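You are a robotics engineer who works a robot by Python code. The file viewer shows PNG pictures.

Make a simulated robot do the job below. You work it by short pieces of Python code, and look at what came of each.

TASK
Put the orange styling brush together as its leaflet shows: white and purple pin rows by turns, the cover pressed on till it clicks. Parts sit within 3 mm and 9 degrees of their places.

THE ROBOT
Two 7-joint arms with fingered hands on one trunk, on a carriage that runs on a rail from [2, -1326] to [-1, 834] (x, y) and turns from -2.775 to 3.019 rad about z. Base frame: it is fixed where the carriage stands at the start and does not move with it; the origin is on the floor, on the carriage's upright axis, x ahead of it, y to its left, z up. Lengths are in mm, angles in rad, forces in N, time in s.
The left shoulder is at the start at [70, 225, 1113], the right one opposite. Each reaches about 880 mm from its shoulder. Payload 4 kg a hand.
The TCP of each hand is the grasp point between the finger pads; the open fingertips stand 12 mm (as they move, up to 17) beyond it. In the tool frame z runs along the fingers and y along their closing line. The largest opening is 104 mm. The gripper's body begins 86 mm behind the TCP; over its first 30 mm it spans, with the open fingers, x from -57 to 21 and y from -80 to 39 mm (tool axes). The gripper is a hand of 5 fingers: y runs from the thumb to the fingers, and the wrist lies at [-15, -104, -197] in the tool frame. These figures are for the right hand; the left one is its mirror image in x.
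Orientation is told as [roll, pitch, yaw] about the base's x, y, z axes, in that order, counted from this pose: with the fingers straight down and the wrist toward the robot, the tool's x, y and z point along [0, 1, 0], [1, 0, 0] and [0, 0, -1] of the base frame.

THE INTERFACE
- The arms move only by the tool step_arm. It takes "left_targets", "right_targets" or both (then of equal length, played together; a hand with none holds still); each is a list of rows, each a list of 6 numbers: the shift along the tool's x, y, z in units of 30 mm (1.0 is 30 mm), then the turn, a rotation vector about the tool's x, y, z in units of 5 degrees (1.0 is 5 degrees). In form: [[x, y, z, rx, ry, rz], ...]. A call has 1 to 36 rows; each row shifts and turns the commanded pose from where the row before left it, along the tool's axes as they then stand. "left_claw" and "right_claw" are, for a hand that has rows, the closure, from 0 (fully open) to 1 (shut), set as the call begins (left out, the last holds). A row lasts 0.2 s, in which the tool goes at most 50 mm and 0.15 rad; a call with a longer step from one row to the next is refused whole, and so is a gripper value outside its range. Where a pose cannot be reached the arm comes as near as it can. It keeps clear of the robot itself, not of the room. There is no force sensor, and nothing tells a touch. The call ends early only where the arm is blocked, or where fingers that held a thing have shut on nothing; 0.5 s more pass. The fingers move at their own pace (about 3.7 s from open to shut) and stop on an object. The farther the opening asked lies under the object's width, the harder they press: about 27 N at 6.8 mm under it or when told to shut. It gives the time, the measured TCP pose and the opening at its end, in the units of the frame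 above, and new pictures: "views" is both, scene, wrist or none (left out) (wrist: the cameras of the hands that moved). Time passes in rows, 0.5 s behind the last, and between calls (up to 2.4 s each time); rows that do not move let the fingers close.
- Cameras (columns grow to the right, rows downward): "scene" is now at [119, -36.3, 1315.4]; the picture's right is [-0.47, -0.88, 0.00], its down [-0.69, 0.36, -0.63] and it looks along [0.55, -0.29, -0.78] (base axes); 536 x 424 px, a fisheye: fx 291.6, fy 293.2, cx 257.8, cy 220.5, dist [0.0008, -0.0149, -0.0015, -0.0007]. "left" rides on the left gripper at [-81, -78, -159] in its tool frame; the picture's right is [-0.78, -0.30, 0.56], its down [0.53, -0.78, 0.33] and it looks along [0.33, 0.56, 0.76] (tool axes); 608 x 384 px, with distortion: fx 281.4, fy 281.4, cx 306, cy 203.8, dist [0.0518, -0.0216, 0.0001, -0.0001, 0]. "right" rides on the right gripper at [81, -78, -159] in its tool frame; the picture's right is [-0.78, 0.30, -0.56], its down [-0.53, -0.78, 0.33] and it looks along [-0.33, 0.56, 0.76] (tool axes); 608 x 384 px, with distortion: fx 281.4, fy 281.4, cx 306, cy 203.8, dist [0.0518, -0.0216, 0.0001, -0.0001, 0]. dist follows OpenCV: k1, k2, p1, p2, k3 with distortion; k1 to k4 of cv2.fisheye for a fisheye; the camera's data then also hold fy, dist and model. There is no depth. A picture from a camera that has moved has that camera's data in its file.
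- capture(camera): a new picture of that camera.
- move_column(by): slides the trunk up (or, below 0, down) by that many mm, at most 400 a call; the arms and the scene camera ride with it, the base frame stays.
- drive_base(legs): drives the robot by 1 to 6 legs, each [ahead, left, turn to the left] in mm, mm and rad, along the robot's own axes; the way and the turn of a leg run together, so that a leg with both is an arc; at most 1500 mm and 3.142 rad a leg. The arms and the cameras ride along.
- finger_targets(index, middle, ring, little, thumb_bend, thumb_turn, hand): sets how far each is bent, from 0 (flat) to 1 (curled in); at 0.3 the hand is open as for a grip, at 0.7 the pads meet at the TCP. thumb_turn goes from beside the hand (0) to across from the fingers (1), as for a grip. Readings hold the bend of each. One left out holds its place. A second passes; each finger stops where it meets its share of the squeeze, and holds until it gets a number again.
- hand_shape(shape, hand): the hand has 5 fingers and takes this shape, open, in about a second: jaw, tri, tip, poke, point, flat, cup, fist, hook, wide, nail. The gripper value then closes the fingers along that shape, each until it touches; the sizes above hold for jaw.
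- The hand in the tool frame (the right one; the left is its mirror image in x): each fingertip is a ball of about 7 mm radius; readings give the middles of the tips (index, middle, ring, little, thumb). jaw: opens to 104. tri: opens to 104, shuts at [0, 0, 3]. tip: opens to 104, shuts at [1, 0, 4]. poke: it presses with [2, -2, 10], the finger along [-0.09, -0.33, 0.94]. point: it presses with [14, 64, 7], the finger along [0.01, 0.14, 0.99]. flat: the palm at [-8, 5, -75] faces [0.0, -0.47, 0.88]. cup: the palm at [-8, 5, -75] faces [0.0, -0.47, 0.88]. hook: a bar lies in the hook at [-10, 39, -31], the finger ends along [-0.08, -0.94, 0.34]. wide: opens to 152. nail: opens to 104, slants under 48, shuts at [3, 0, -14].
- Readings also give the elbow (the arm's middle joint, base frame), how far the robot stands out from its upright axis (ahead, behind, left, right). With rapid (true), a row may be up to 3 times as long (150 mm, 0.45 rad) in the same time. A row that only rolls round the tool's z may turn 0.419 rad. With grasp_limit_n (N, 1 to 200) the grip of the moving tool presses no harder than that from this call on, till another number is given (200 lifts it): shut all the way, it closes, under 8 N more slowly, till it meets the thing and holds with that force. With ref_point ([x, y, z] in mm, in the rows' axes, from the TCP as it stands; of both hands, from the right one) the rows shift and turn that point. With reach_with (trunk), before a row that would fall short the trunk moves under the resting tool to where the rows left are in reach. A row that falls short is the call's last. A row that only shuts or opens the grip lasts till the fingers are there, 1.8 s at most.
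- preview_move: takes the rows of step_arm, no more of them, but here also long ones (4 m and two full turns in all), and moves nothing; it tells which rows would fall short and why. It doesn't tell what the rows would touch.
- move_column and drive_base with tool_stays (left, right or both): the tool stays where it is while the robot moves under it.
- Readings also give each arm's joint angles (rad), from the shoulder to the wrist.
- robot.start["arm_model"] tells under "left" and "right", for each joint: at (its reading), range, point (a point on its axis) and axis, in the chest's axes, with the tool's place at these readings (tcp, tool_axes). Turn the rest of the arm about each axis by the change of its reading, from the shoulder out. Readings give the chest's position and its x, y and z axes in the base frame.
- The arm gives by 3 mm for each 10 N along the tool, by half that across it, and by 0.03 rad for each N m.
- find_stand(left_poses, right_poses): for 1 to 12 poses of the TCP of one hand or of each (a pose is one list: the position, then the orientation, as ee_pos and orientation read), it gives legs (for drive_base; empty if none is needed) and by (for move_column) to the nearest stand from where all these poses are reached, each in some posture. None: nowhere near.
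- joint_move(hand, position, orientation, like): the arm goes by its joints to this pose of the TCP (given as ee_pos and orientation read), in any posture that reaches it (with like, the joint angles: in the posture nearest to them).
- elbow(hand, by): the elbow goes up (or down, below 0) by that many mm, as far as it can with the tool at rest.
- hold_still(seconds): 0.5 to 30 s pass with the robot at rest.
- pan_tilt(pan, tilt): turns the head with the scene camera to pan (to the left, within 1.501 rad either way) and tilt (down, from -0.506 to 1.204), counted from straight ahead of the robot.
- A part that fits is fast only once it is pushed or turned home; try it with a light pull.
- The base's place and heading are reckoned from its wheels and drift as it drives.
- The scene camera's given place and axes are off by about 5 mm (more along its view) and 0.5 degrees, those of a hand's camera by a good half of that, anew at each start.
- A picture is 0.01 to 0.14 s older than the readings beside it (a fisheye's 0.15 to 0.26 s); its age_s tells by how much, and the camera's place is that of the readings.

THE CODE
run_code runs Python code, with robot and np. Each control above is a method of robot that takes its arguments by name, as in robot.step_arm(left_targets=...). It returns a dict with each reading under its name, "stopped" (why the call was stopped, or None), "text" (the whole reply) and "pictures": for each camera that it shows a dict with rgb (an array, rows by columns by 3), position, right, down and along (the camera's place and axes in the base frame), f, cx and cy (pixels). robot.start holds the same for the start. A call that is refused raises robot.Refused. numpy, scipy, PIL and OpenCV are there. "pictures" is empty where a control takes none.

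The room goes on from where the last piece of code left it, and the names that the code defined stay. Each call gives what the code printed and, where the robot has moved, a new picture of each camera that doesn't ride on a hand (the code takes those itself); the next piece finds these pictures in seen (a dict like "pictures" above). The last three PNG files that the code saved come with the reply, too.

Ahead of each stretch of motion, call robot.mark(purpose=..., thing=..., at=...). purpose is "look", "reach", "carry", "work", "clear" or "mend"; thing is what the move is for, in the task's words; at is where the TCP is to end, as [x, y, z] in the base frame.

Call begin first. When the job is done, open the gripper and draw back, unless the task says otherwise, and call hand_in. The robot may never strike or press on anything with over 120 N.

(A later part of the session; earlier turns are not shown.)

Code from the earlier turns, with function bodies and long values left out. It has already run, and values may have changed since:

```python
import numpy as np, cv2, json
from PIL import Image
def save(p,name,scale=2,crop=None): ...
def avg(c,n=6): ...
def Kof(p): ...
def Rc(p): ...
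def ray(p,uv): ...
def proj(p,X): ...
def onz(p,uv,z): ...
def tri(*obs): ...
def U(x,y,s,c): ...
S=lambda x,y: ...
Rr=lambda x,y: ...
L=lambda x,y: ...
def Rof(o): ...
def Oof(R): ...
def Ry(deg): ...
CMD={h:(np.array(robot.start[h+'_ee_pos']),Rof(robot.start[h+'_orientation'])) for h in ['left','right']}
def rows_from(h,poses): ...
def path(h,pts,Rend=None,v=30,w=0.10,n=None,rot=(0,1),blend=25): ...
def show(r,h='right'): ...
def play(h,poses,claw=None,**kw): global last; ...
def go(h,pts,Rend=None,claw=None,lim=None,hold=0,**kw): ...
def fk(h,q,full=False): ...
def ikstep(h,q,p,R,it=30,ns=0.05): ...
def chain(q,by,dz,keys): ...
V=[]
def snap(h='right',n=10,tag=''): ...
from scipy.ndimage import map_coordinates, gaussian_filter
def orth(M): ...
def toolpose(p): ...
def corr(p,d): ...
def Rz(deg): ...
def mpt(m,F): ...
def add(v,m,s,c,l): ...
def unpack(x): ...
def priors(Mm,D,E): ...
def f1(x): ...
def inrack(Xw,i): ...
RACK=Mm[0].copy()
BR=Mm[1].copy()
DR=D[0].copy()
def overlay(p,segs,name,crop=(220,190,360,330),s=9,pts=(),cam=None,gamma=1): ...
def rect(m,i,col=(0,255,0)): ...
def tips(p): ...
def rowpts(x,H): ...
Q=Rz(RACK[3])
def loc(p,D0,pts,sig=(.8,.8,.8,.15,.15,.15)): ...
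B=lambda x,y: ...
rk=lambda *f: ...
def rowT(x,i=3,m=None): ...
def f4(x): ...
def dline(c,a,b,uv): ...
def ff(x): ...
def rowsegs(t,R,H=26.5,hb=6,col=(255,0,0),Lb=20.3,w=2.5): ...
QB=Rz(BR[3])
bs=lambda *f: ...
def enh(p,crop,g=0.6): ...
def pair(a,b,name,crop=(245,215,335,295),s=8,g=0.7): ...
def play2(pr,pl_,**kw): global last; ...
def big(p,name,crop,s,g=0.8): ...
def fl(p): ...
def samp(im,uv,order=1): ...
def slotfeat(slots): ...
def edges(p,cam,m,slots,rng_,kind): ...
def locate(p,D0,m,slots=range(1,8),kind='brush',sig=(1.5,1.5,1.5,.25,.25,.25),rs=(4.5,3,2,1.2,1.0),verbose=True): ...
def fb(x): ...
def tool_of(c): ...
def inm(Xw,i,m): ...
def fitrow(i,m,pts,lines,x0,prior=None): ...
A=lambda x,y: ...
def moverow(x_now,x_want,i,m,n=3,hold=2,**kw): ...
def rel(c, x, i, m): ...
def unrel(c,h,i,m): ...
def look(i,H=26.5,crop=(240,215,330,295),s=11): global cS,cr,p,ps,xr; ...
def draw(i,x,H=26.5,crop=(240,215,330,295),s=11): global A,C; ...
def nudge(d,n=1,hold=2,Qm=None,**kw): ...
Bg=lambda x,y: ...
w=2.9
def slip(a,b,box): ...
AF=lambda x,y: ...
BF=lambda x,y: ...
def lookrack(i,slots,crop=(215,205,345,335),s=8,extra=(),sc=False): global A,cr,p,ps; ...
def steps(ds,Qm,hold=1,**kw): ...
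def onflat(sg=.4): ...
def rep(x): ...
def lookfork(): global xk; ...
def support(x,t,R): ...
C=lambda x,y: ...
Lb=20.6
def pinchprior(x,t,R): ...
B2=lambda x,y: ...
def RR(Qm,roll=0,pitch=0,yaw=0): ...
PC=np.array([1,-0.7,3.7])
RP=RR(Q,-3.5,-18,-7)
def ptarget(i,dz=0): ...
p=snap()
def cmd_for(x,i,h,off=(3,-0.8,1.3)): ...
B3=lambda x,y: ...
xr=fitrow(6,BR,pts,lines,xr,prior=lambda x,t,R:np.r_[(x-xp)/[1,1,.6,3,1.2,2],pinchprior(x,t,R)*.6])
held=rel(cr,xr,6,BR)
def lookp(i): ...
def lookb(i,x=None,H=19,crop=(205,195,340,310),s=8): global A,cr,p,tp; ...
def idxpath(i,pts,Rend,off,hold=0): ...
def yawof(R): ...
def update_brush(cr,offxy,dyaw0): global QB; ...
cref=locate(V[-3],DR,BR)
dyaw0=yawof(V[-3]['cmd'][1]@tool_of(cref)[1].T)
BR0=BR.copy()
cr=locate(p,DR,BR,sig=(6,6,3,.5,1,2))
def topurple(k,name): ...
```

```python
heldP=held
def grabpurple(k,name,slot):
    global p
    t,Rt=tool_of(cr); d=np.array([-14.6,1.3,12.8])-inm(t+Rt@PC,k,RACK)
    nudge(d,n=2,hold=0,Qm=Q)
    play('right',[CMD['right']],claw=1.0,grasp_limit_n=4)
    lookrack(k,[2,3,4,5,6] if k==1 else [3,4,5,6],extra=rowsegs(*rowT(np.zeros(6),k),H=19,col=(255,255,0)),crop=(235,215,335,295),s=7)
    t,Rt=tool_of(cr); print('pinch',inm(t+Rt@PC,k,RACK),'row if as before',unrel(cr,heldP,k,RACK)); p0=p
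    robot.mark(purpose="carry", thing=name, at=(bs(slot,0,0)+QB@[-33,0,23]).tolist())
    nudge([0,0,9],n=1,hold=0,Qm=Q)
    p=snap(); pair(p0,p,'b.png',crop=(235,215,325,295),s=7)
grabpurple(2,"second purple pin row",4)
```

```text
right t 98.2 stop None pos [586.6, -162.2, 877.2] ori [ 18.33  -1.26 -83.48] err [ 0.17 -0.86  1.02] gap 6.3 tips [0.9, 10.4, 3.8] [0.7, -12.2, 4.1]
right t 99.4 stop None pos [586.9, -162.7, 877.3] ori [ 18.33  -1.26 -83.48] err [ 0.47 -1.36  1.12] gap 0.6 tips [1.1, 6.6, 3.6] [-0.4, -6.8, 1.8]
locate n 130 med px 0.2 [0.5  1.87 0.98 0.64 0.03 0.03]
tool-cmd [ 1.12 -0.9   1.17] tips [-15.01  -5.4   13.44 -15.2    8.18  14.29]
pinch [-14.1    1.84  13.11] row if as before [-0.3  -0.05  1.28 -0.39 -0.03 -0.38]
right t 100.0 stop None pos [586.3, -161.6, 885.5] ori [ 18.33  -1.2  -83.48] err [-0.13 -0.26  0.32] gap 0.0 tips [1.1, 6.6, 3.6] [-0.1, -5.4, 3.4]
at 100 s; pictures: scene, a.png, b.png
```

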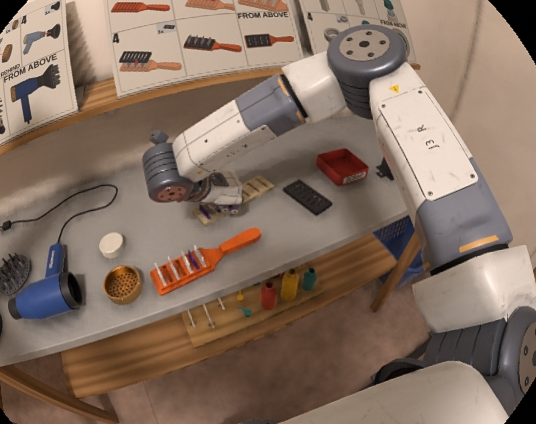

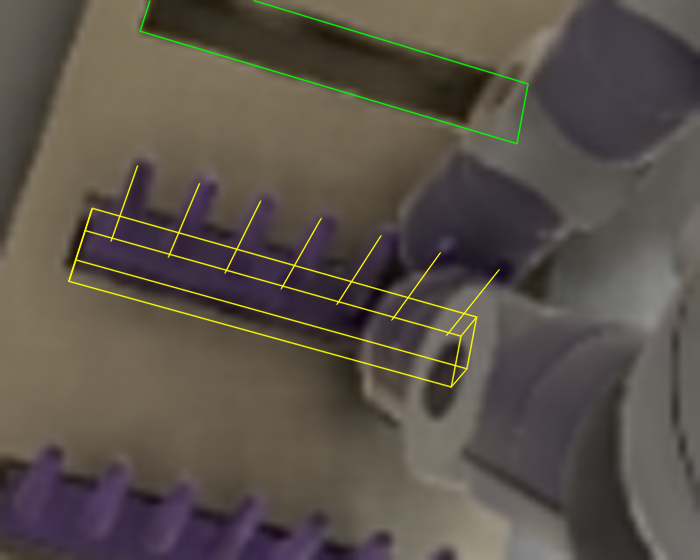

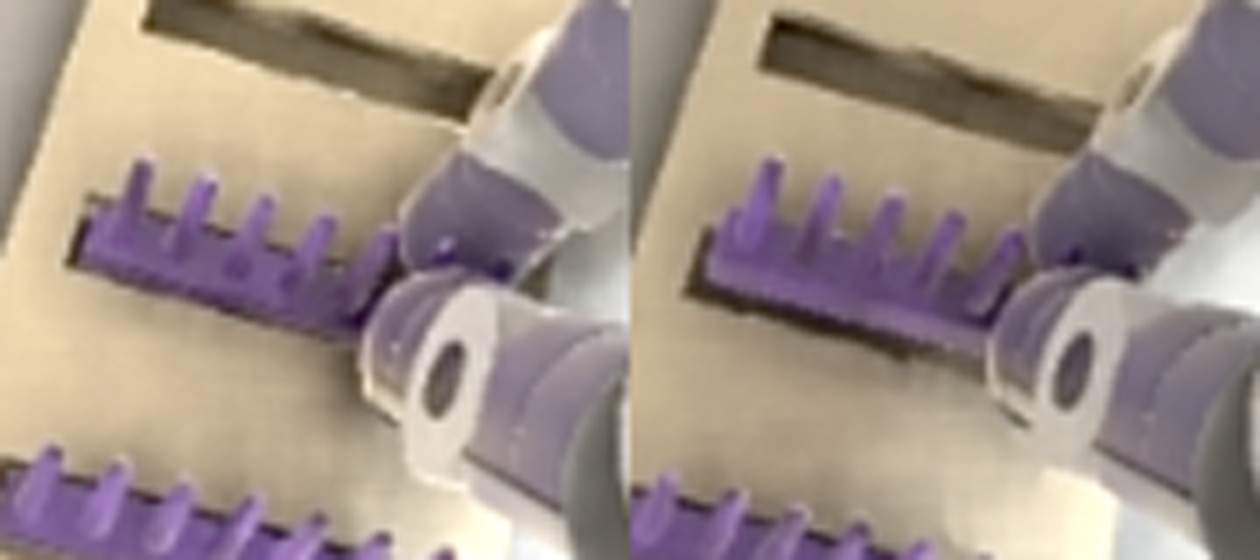

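```python
def carrypurple(k,slot,x0):
    global held
    held=rel(cr,np.array(x0,float),k,RACK)
    tgt,Rt_=cmd_for([-18,0,13,-1,7,0],slot,held,off=(1.7,-1,0.5)); b=CMD['right'][0]; dv=(b-tgt)*[1,1,0]; dv/=np.linalg.norm(dv)
    ps_=path('right',[b+[0,0,26],tgt+dv*55+[0,0,36],tgt+[0,0,35],tgt],Rt_,v=24,rot=(0.12,0.8),blend=9); ps_+=[ps_[-1]]
    pv=robot.preview_move(right_targets=rows_from('right',ps_))['text']; print(len(ps_),pv.split('\n')[0],[QB.T@(x[0]-tgt) for x in ps_[-6:-1]])
    assert 'short' not in pv
    play('right',ps_); lookh(slot); big(p,'b.png',(235,225,315,280),16)
def lookh(i):
    global xr
    lookb(i); xr=unrel(cr,held,i,BR); t,R=rowT(xr,i,BR); print('row if fixed',xr,'bottom ends',inm(t+R@[20.5,0,-6],i,BR),inm(t+R@[-20.5,0,-6],i,BR))
    overlay(p,rect(BR,i)+rowsegs(t,R,H=19,col=(255,255,0)),'a.png',crop=(220,205,335,300),cam=cr,s=8,gamma=.65)
carrypurple(2,4,[-0.2,-0.3,0.3,1,0,0])
```

```text
15 every row is in reach [array([ 17.34, -18.14,  35.46]), array([ 4.43, -4.64, 34.68]), array([ 0.07, -0.08, 20.9 ]), array([0.  , 0.  , 8.38]), array([0., 0., 0.])]
right t 103.2 stop None pos [438.9, -42.3, 895.4] ori [ 11.63  -4.53 -89.9 ] err [-0.53  0.14  0.83] gap 0.0 tips [1.1, 6.6, 3.6] [-0.1, -5.4, 3.4]
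locate n 67 med px 0.23 [ 0.12 -1.01  2.13 -0.01 -0.09 -0.18]
tool-cmd [ 0.83 -0.57  0.5 ] tips [-31.88  -4.08  27.99 -31.61   7.94  27.04]
row if fixed [-18.84   0.62  12.97  -0.8    7.11   0.08] bottom ends [0.76 0.56 4.48] [-39.93   0.5    9.55]
at 103 s; pictures: scene, a.png, b.png
```

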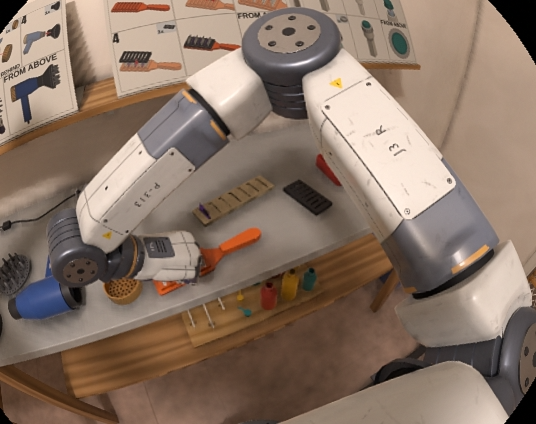

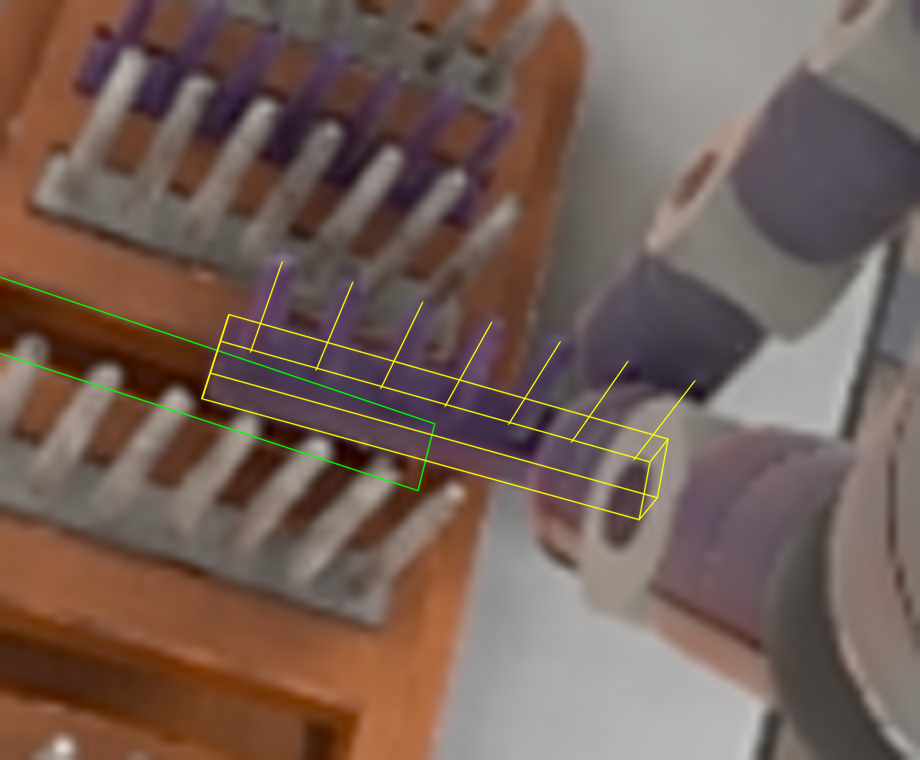

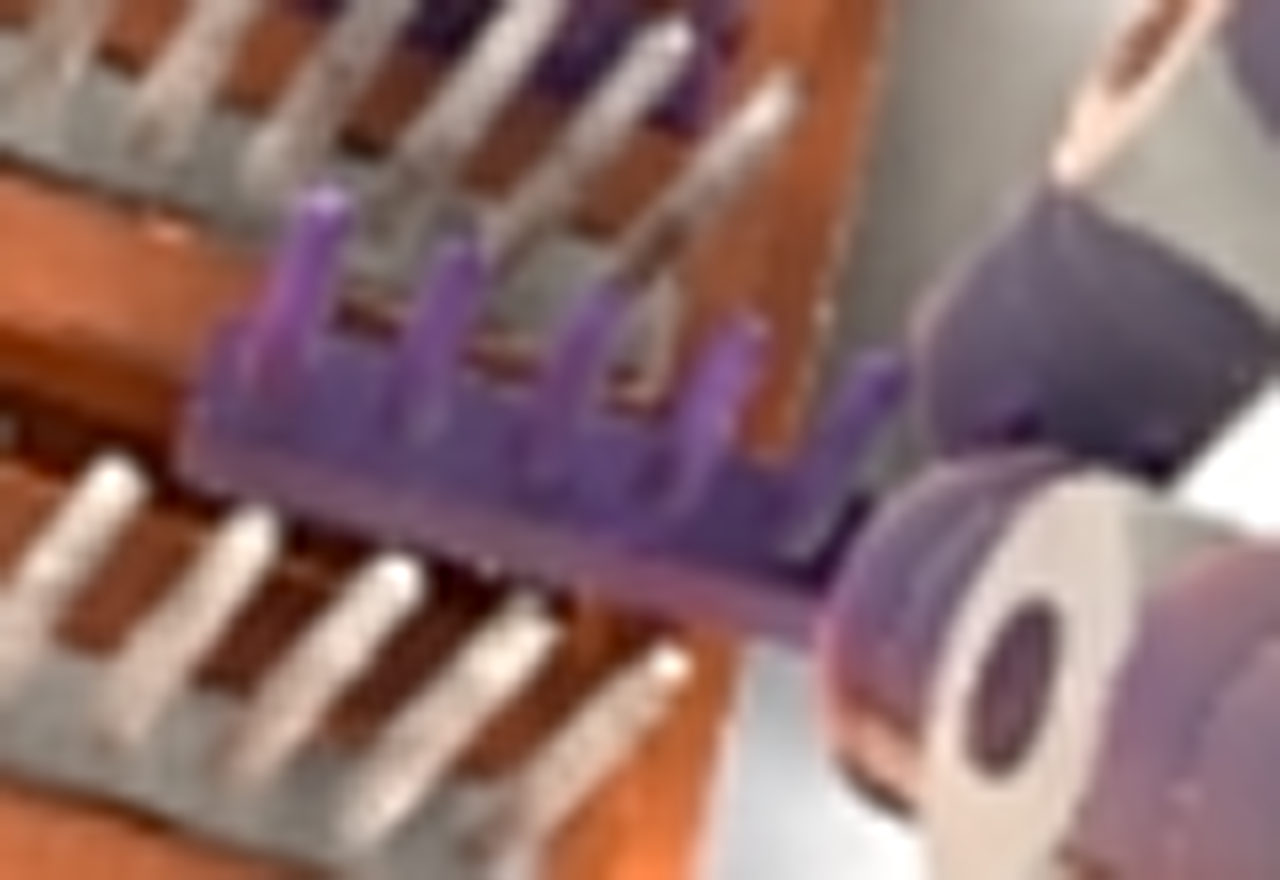

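```python
xp=xr.copy()
pts=[(cr,(18-6*k,0,19),B3(*xy),.4) for k,xy in enumerate([(327,210),(465,256),(606,298),(745,334),(880,374)])]
pts+=[(cr,(Lb,w,-6),B3(172,478),.5),(cr,(Lb,-w,0),B3(226,312),.6)]
lines=[(cr,(20,w,-6),(-20,w,-6),B3(*xy),.3) for xy in [(300,520),(500,574),(770,644)]]+[(cr,(20,-w,0),(-20,-w,0),B3(*xy),.4) for xy in [(360,338),(510,380),(770,461)]]
xr=fitrow(4,BR,pts,lines,xr,prior=lambda x,t,R:np.r_[(x-xp)/[1,1,.6,3,1.2,2],pinchprior(x,t,R)*.6]); held=rel(cr,xr,4,BR)
r=moverow(xr,[-17.3,0.2,9.3,xr[3]*.6,7,0],4,BR,n=2,hold=0); lookh(4)
```

```text
row [-19.     0.7   13.03  -1.98   7.13   0.05] sd [0.22 0.27 0.54 0.5  0.62 0.59] 
 res [-0.31  0.53  0.22 -0.32  0.05 -0.59 -0.05  0.02  0.26 -0.05 -0.05  0.03 -0.09 -0.05  1.24  0.95 -0.03 -1.77 -1.86 -0.77 -0.16  0.09  0.1  -0.39  0.01 -0.02
  0.11] 
 bottom ends [0.6  0.51 4.54] [-40.09   0.48   9.62]
right t 103.8 stop None pos [439.2, -42.7, 891.5] ori [ 11.86  -3.9  -89.95] err [-1.97  0.23  0.66] gap 0.0 tips [1.1, 6.6, 3.6] [-0.1, -5.4, 3.4]
locate n 71 med px 0.21 [ 0.53 -0.09  2.01 -0.11  0.06  0.  ]
tool-cmd [ 1.05 -0.64  0.8 ] tips [-30.01  -4.86  24.51 -29.7    7.16  23.67]
row if fixed [-17.06   0.01   9.64  -1.5    6.9   -0.06] bottom ends [ 2.57 -0.16  1.22] [-38.13  -0.13   6.15]
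at 104 s; pictures: scene, a.png
```

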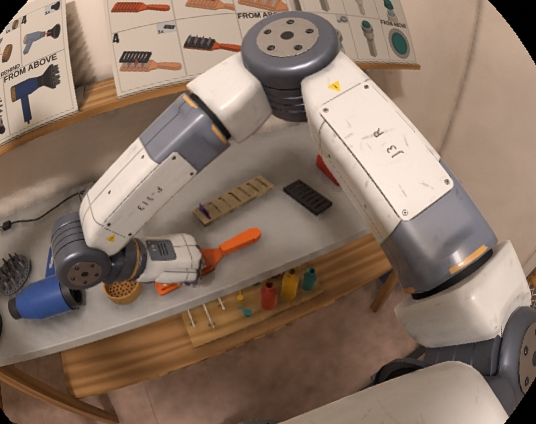

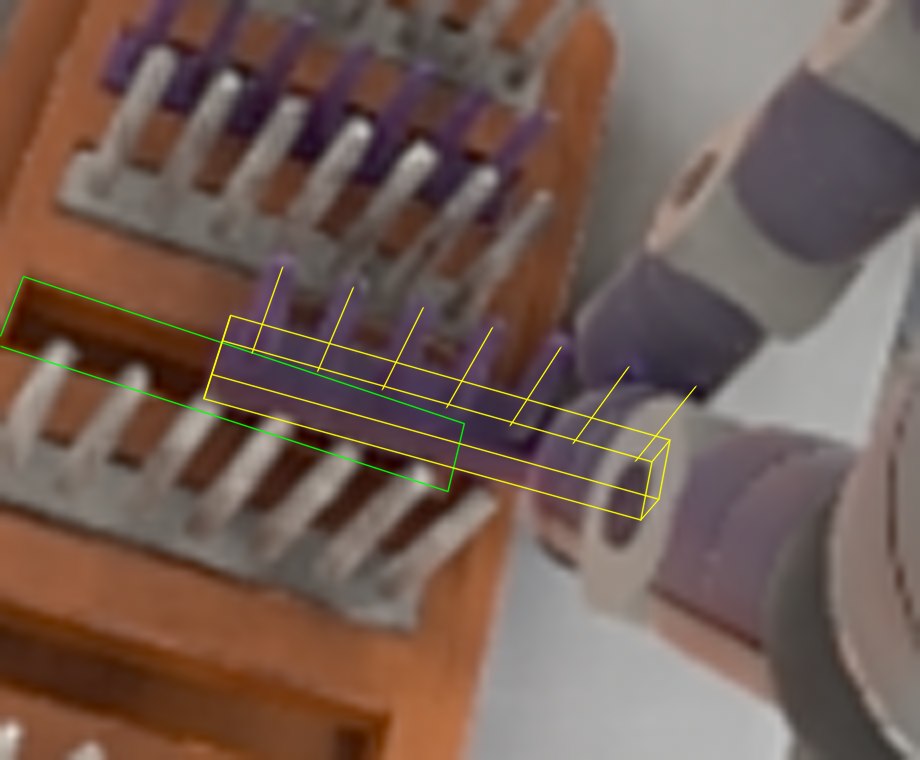

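```python
pp=p
r=nudge([-0.1,0.2,-4.1],n=2,hold=0); lookh(4); pair(pp,p,'b.png',crop=(230,222,315,285),s=7)
```

```text
right t 104.5 stop None pos [439.5, -42.6, 886.8] ori [ 11.86  -3.95 -89.95] err [-1.55  0.14  0.06] gap 0.0 tips [1.1, 6.6, 3.6] [-0.1, -5.4, 3.4]
locate n 67 med px 0.22 [-0.13 -0.95  0.88 -0.09 -0.1  -0.04]
tool-cmd [ 1.04 -0.75  0.1 ] tips [-30.13  -4.78  19.72 -29.82   7.25  18.85]
row if fixed [-17.17   0.07   4.84  -1.63   6.89  -0.06] bottom ends [ 2.46 -0.12 -3.57] [-38.25  -0.08   1.35]
at 105 s; pictures: scene, a.png, b.png
```

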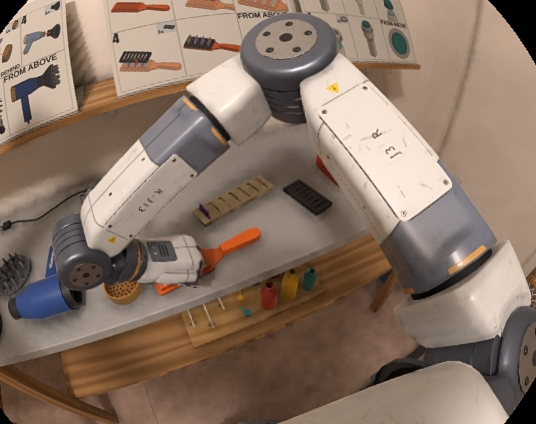

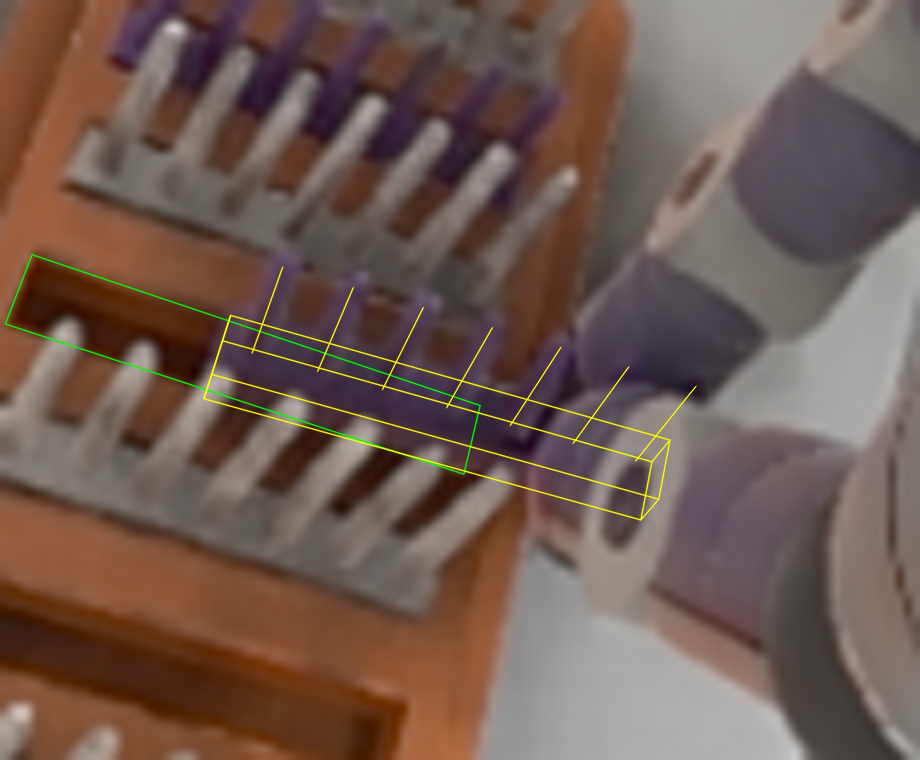

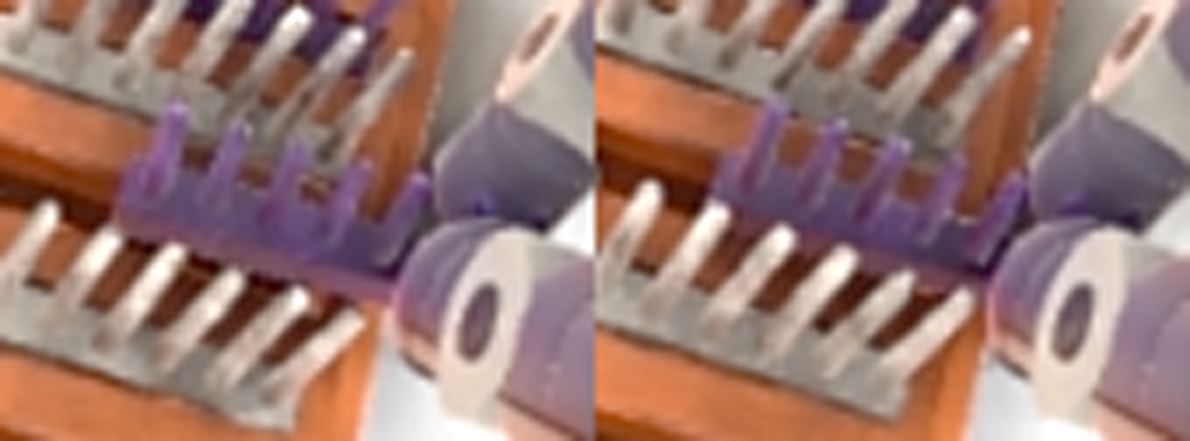

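```python
def releasebehind(i,name):
    robot.mark(purpose="clear", thing=name, at=CMD['right'][0].tolist())
    play('right',[CMD['right']],claw=0.925)
    lookb(i,[-16.6,0,5,0,15.5,0],s=6); Image.open('a.png').save('b.png')
    off=tool_of(cr)[0]-CMD['right'][0]+[-0.6,0.3,0.9]
    ps_=idxpath(i,[(-37,-9.3,18.5),(-44,-8.5,16),(-48.5,-4.5,13.5),(-47.5,1.0,12)],RR(QB,3,-22,6),off,hold=0)
    robot.mark(purpose="reach", thing="end of the "+name, at=ps_[-1][0].tolist())
    pv=robot.preview_move(right_targets=rows_from('right',ps_))['text']; assert 'short' not in pv,pv
    play('right',ps_); lookb(i,[-16.6,0,5,0,15.5,0],s=7)
releasebehind(4,"second purple pin row")
```

```text
right t 105.9 stop None pos [439.6, -42.6, 887.0] ori [ 11.97  -3.9  -89.95] err [-1.45  0.14  0.26] gap 7.6 tips [1.3, 10.8, 4.1] [0.0, -11.5, 2.8]
locate n 64 med px 0.21 [-0.19 -0.8   0.69 -0.01 -0.05 -0.06]
tool-cmd [ 1.16 -0.74  0.55] tips [-30.24  -9.01  20.03 -28.96  13.32  19.47]
right t 107.1 stop None pos [419.8, -36.8, 879.0] ori [ 22.06   0.52 -76.2 ] err [-0.86 -0.17  0.45] gap 8.4 tips [1.3, 10.8, 4.1] [0.0, -11.5, 2.8]
locate n 49 med px 0.11 [ 0.13 -1.41 -0.03  0.13 -0.02  0.02]
tool-cmd [ 0.41 -0.18  1.74] tips [-47.12   1.12  12.6  -51.31  23.08  13.52]
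at 107 s; pictures: scene, b.png, a.png
```

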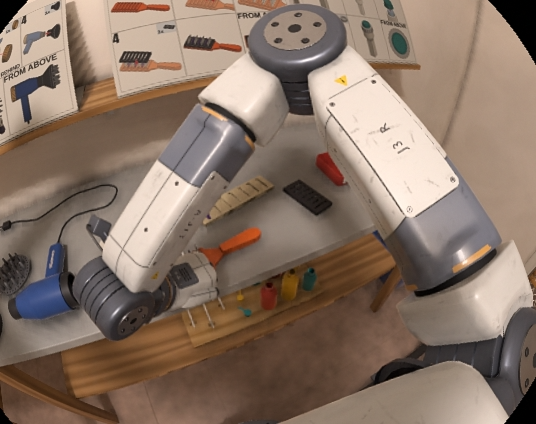

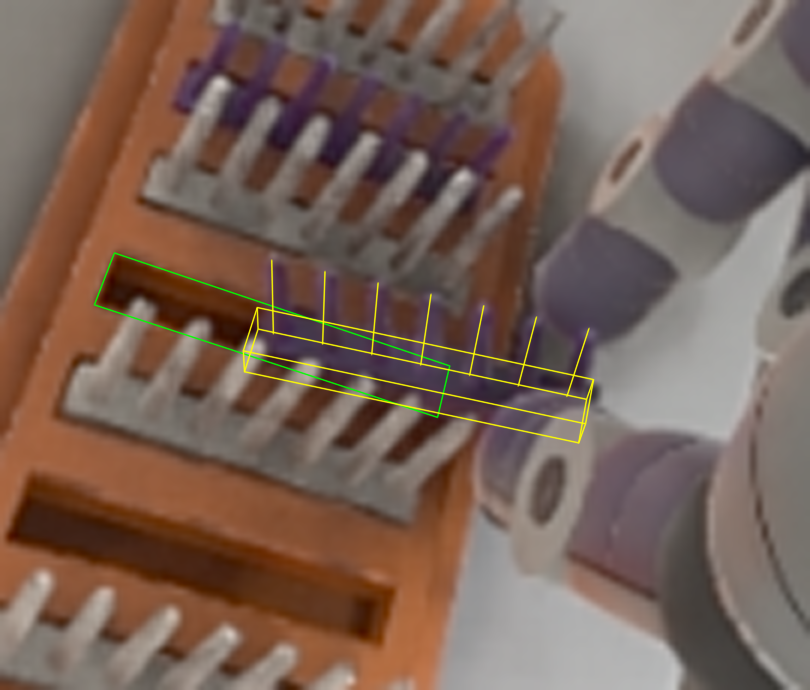

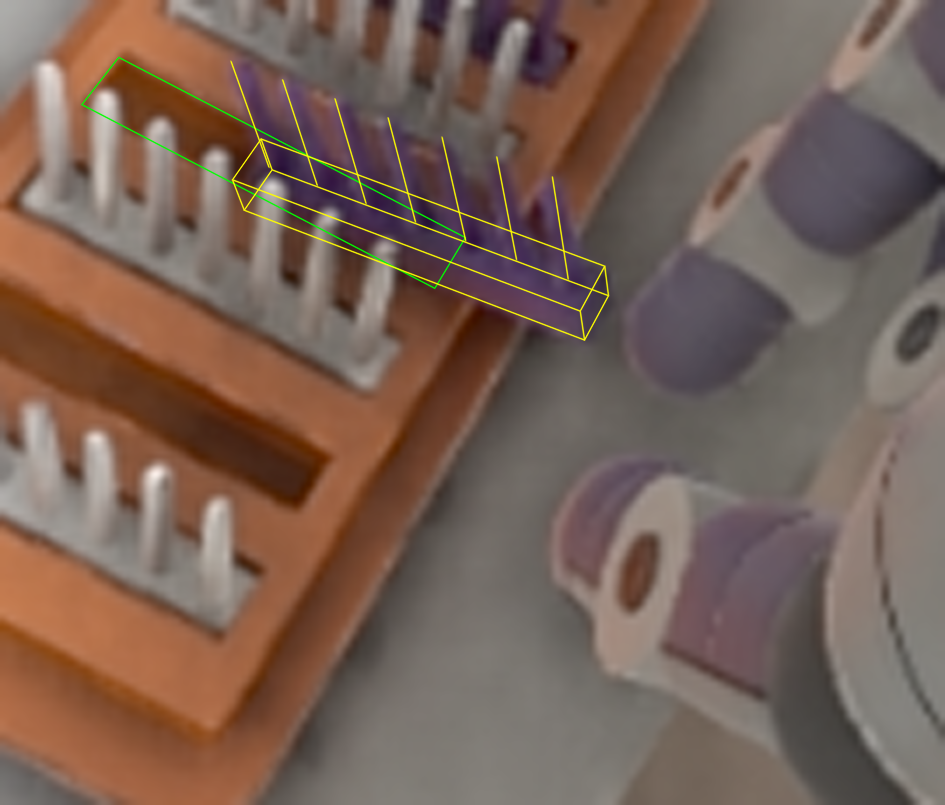

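```python
def pushin(i,name):
    end=np.array([-26.7,1.6,10.9])
    robot.mark(purpose="work", thing=name, at=(CMD['right'][0]+QB@(end-tp[0])).tolist())
    steps([np.array(q)-tp[0] for q in [(-43.5,1.4,11.8),(-39,1.5,11.4),(-34.5,1.6,11.1),(-30.8,1.6,11),(-28.3,1.6,10.9),end]],QB,hold=0)
    lookb(i,[0.3,0,0,0,0,0],s=7)
pushin(4,"second purple pin row")
```

```text
right t 108.6 stop None pos [440.4, -35.0, 877.3] ori [ 22.06   0.4  -76.2 ] err [-0.46 -1.45  0.45] gap 8.4 tips [1.3, 10.8, 4.1] [0.0, -11.5, 2.8]
locate n 50 med px 0.14 [ 1.19 -1.28  1.39 -0.02 -0.01  0.03]
tool-cmd [ 1.39 -0.75  0.97] tips [-25.81   0.91  10.13 -29.97  22.87  11.06]
at 109 s; pictures: scene, a.png
```

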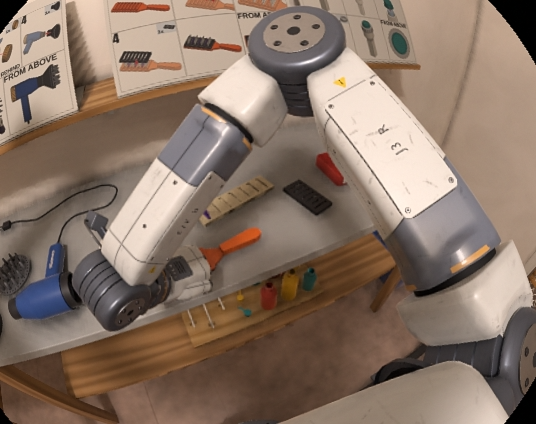

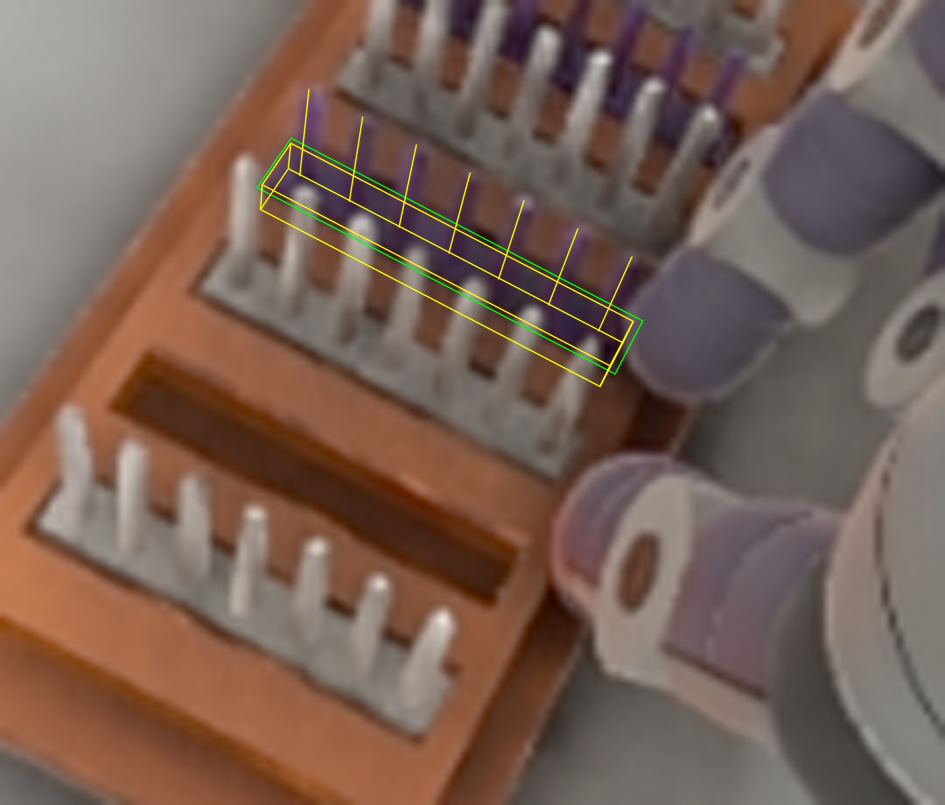

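```python
topurple(1,"third purple pin row"); Image.open('a.png').save('c.png')
t,Rt=tool_of(cr)
if np.abs(inm(t+Rt@PC,1,RACK)-[-15,0.3,29.8]).max()<2.2: grabpurple(1,"third purple pin row",2)
```

```text
every row is in reach [array([-5.03, -0.  ,  8.26]), array([-6.94, -0.  , 23.03]), array([-4.63, -2.04, 41.14]), array([ 11.67, -16.06,  45.64]), array([ 30.08, -31.91,  47.27])]
right t 111.4 stop None pos [580.2, -135.4, 892.2] ori [ 18.33  -1.09 -83.54] err [ 0.7   0.43 -0.84] gap 8.4 tips [1.3, 10.8, 4.1] [0.0, -11.5, 2.8]
locate n 162 med px 0.2 [-0.46  2.15  1.35  0.61 -0.07 -0.04]
tool-cmd [ 1.48 -0.9  -0.09] tips [-15.26 -11.19  28.76 -13.87  11.14  28.94]
pinch [-14.11   0.26  28.72]
right t 112.2 stop None pos [579.5, -134.1, 878.2] ori [ 18.33  -1.09 -83.54] err [0.73 0.85 1.07] gap 8.4 tips [1.3, 10.8, 4.1] [0.0, -11.5, 2.8]
right t 113.2 stop None pos [579.3, -134.6, 878.3] ori [ 18.33  -1.09 -83.54] err [0.53 0.35 1.17] gap 0.1 tips [1.0, 6.2, 3.7] [-0.4, -7.1, 2.2]
locate n 164 med px 0.21 [-0.84  0.9   1.05  0.6   0.16 -0.01]
tool-cmd [ 1.35 -0.67  0.7 ] tips [-15.67  -5.3   13.77 -15.65   8.15  14.39]
pinch [-14.74   1.54  13.58] row if as before [-0.94 -0.38  1.75 -0.34 -0.03 -0.52]
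right t 113.8 stop None pos [577.2, -134.2, 887.8] ori [ 18.33  -1.09 -83.54] err [-1.57  0.75  1.67] gap 0.0 tips [2.7, 4.5, 4.0] [0.4, -8.2, 2.1]
at 114 s; pictures: scene, c.png, a.png, b.png
```

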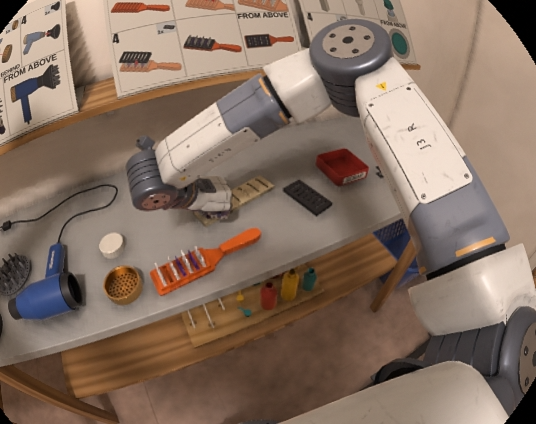

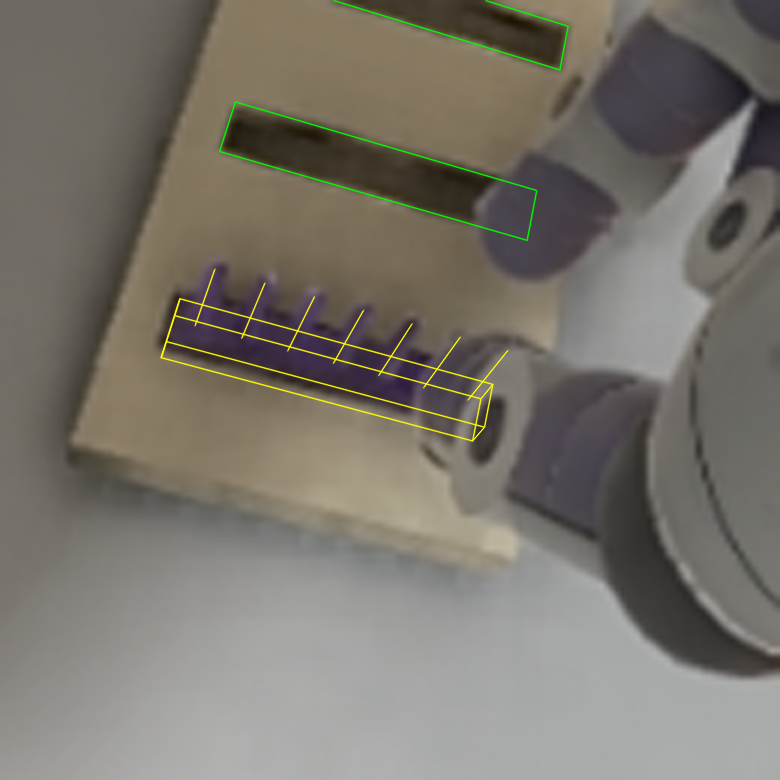

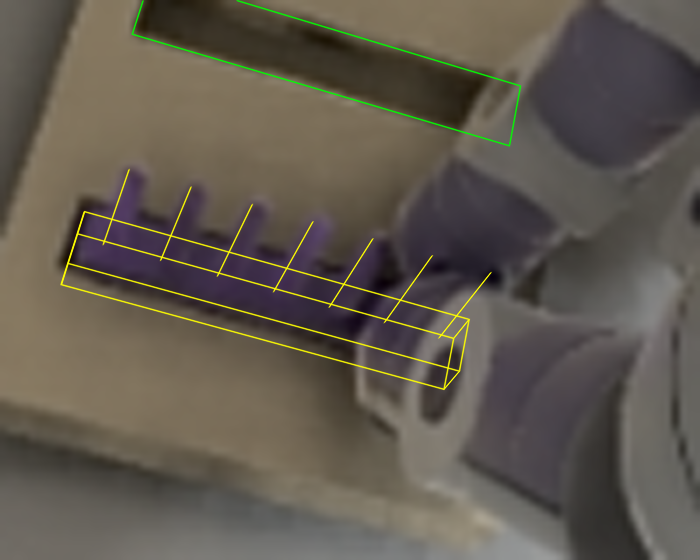

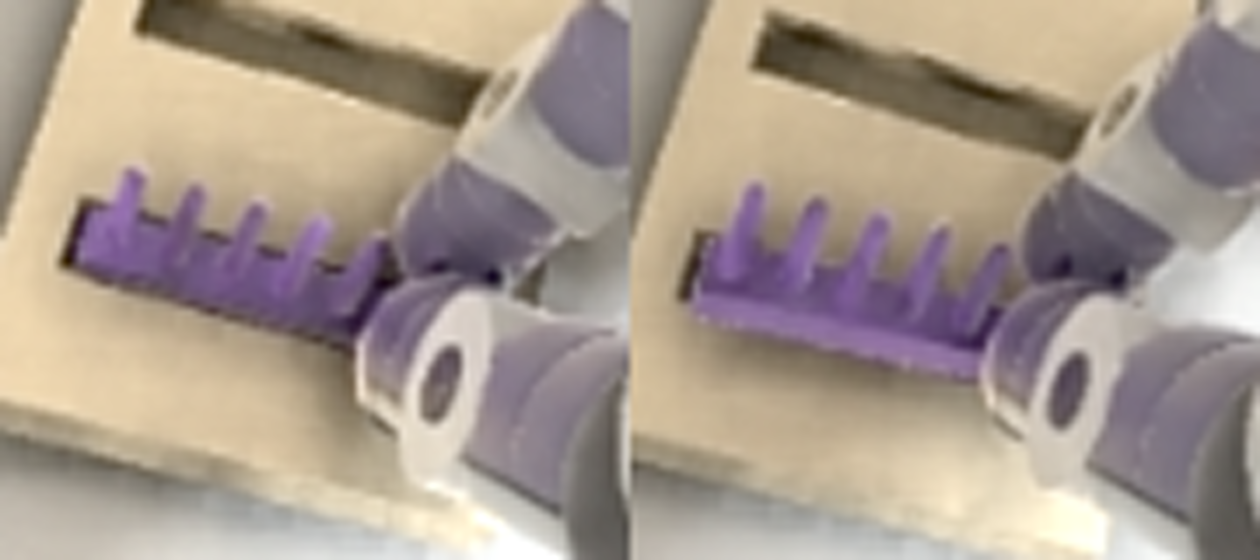

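```python
carrypurple(1,2,[0,2.6,0.3,6,0,1.5])
```

```text
15 every row is in reach [array([ 16.7 , -17.89,  35.45]), array([ 4.12, -4.41, 34.51]), array([ 0.06, -0.07, 20.67]), array([0.  , 0.  , 8.29]), array([0., 0., 0.])]
right t 117.1 stop None pos [435.4, -15.6, 895.1] ori [ 12.78  -9.4  -90.93] err [ 0.17  0.46 -0.1 ] gap 0.0 tips [1.8, 4.4, 5.4] [0.4, -7.4, 2.7]
locate n 21 med px 0.19 [-0.08 -0.25  0.33  0.02 -0.    0.  ]
tool-cmd [1.44 0.18 1.84] tips [-30.75  -3.22  28.67 -30.95   8.96  29.05]
row if fixed [-18.06   1.27  14.37  -0.8    6.86   0.02] bottom ends [1.58 1.19 5.97] [-39.13   1.18  10.87]
at 117 s; pictures: scene, a.png, b.png
```

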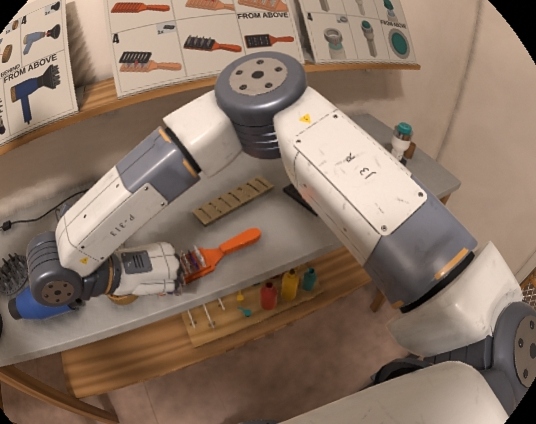

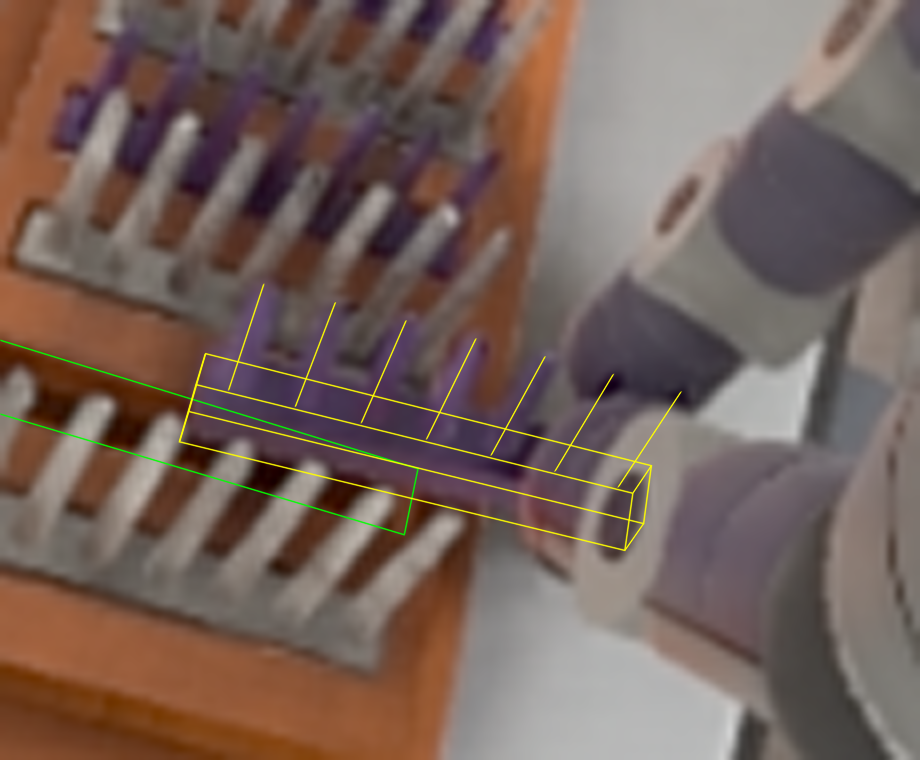

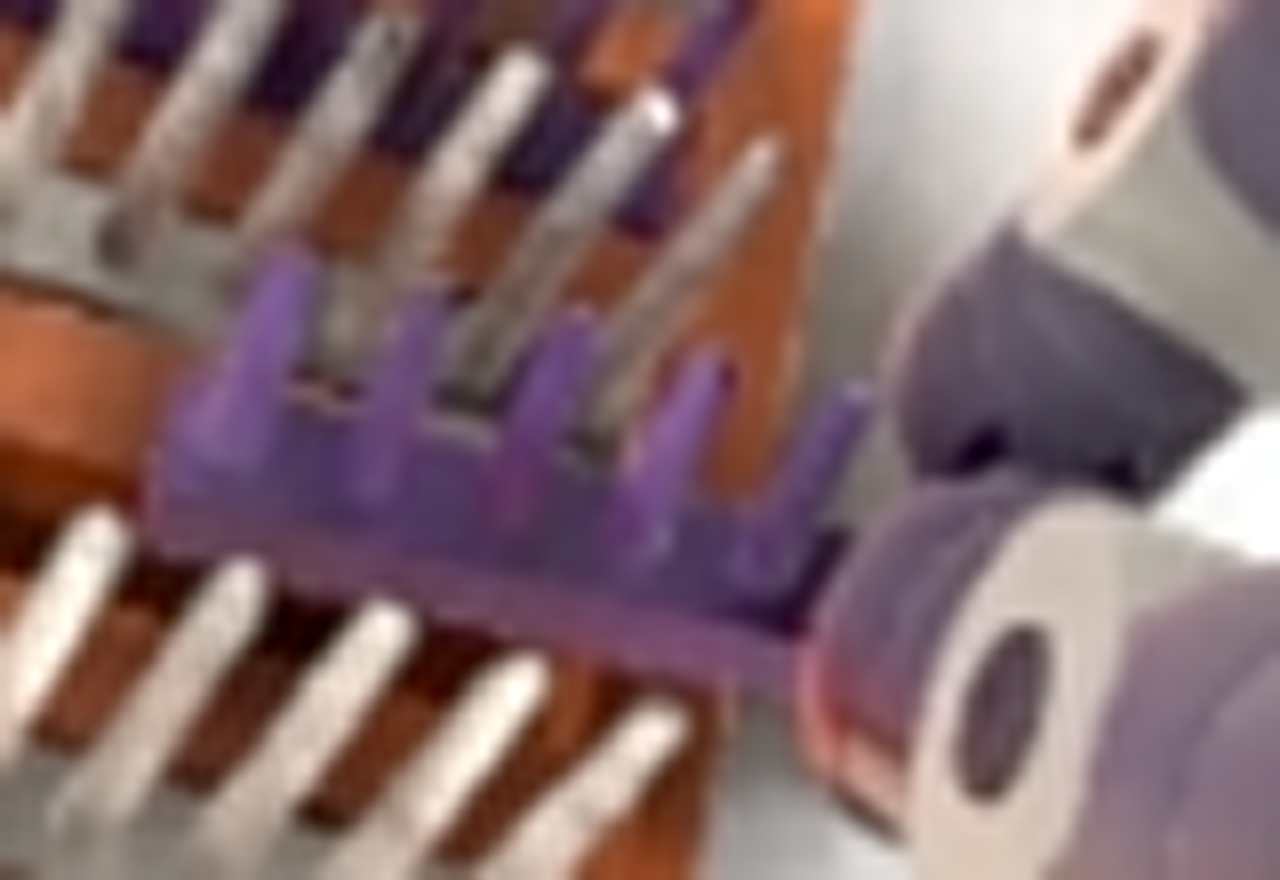

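```python
edges0=edges
def edges2(p,cam,m,rng_):
    F,G,Cn=slotfeat(range(1,8)); n0=len(F)
    F2=[(0,a,b) for a in(-1,1) for b in np.linspace(-.95,.95,40)]; G2=[(0,a,b+.01) for _,a,b in F2]
    F3=[(0,a,b) for b in(-1,1) for a in np.linspace(-.9,.9,20)]; G3=[(0,a+.01,b) for _,a,b in F3]
    F=np.r_[F,F2,F3]; G=np.r_[G,G2,G3]; Cn=F*[1,0,0]
    a=proj(cam,mpt(m,F)); d=proj(cam,mpt(m,G))-a; n=np.c_[-d[:,1],d[:,0]]; n/=np.linalg.norm(n,axis=1,keepdims=True)
    n*=np.sign(((a-proj(cam,mpt(m,Cn)))*n).sum(1))[:,None]; n[n0:]*=-1
    im=fl(p); Y=im@np.array([.299,.587,.114]); O=im[...,0]-im[...,2]; ts=np.arange(-rng_-.5,rng_+.51,.1)
    uv=a[:,None]+ts[None,:,None]*n[:,None]; pr=np.r_[samp(gaussian_filter(O,.6),uv[:n0],3),samp(Y,uv[n0:],3)]
    g=pr[:,10:]-pr[:,:-10]; k=g.argmax(1); e=a+ts[5:-5][k][:,None]*n
    co=np.stack([samp(im[...,c],e+2*n) for c in range(3)],-1)+1
    ok=(co[:,2]<.48*co[:,0])&(co[:,1]<.68*co[:,0])&(g.max(1)>5)&(k>0)&(k<g.shape[1]-1)&(e[:,0]>2)&(e[:,1]>2)&(e[:,0]<im.shape[1]-3)&(e[:,1]<im.shape[0]-3)
    return F[ok],e[ok],n[ok]
EMPTY=[2]
def edges(p,cam,m,slots,rng_,kind):
    if kind!='brush': return edges0(p,cam,m,slots,rng_,kind)
    F,e,n=edges2(p,cam,m,min(rng_,3.2)); k=~np.isin(F[:,0],EMPTY); F,e,n=F[k],e[k],n[k]
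    if EMPTY:
        F0,e0,n0=edges0(p,cam,m,EMPTY,rng_,kind); F,e,n=np.r_[F,F0],np.r_[e,e0],np.r_[n,n0]
    return F,e,n
# check the block's size on earlier well-located views, and the new fit against the old one
edges_new=edges
old=[v for v in V if v['cmd'][0][0]<480 and v['rd']['clock']<91.5]
for v in [old[2],old[12],old[-5],old[-3],old[-1]]:
    edges=edges0; c=locate(v,DR,BR0,verbose=False); F,e,n=edges2(v,c,BR0,1.5); X_=inm(onz(c,e,BR0[2]),4,BR0)
    print([ (np.round(np.median(X_[k,ax]),2),int(k.sum())) if k.sum() else None for ax in(0,1) for sgn in(-1,1) for k in [(F[:,0]==0)&(F[:,1+ax]==sgn)]],end=' ')
    edges=edges_new; c2=locate(v,DR,BR0,verbose=False); print(tool_of(c2)[0]-tool_of(c)[0])
cr=locate(p,DR,BR); print(tool_of(cr)[0]-CMD['right'][0])
overlay(p,sum([rect(BR,i) for i in range(8)],[]),'a.png',crop=(190,140,340,330),cam=cr,s=6,gamma=.65)
```

```text
[(np.float64(-24.5), 12), (np.float64(25.0), 40), (np.float64(-53.02), 18), (np.float64(52.72), 16)] [ 0.06  0.23 -0.03]
[(np.float64(-24.72), 2), (np.float64(25.01), 40), (np.float64(-53.01), 17), (np.float64(52.66), 20)] [-0.09  0.16  0.06]
[(np.float64(-24.9), 16), (np.float64(24.98), 40), (np.float64(-53.22), 6), (np.float64(52.71), 4)] [-0.23  0.28 -0.31]
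[(np.float64(-24.89), 18), (np.float64(25.07), 40), (np.float64(-53.17), 6), (np.float64(52.58), 6)] [-0.23  0.22 -0.3 ]
[(np.float64(-25.46), 35), (np.float64(25.01), 31), (np.float64(-53.36), 4), (np.float64(52.56), 20)] [0.25 0.31 0.04]
locate n 163 med px 0.26 [-0.3   0.5   1.02  0.15 -0.02  0.05]
[ 1.46 -0.05  0.98]
at 117 s; pictures: a.png
```

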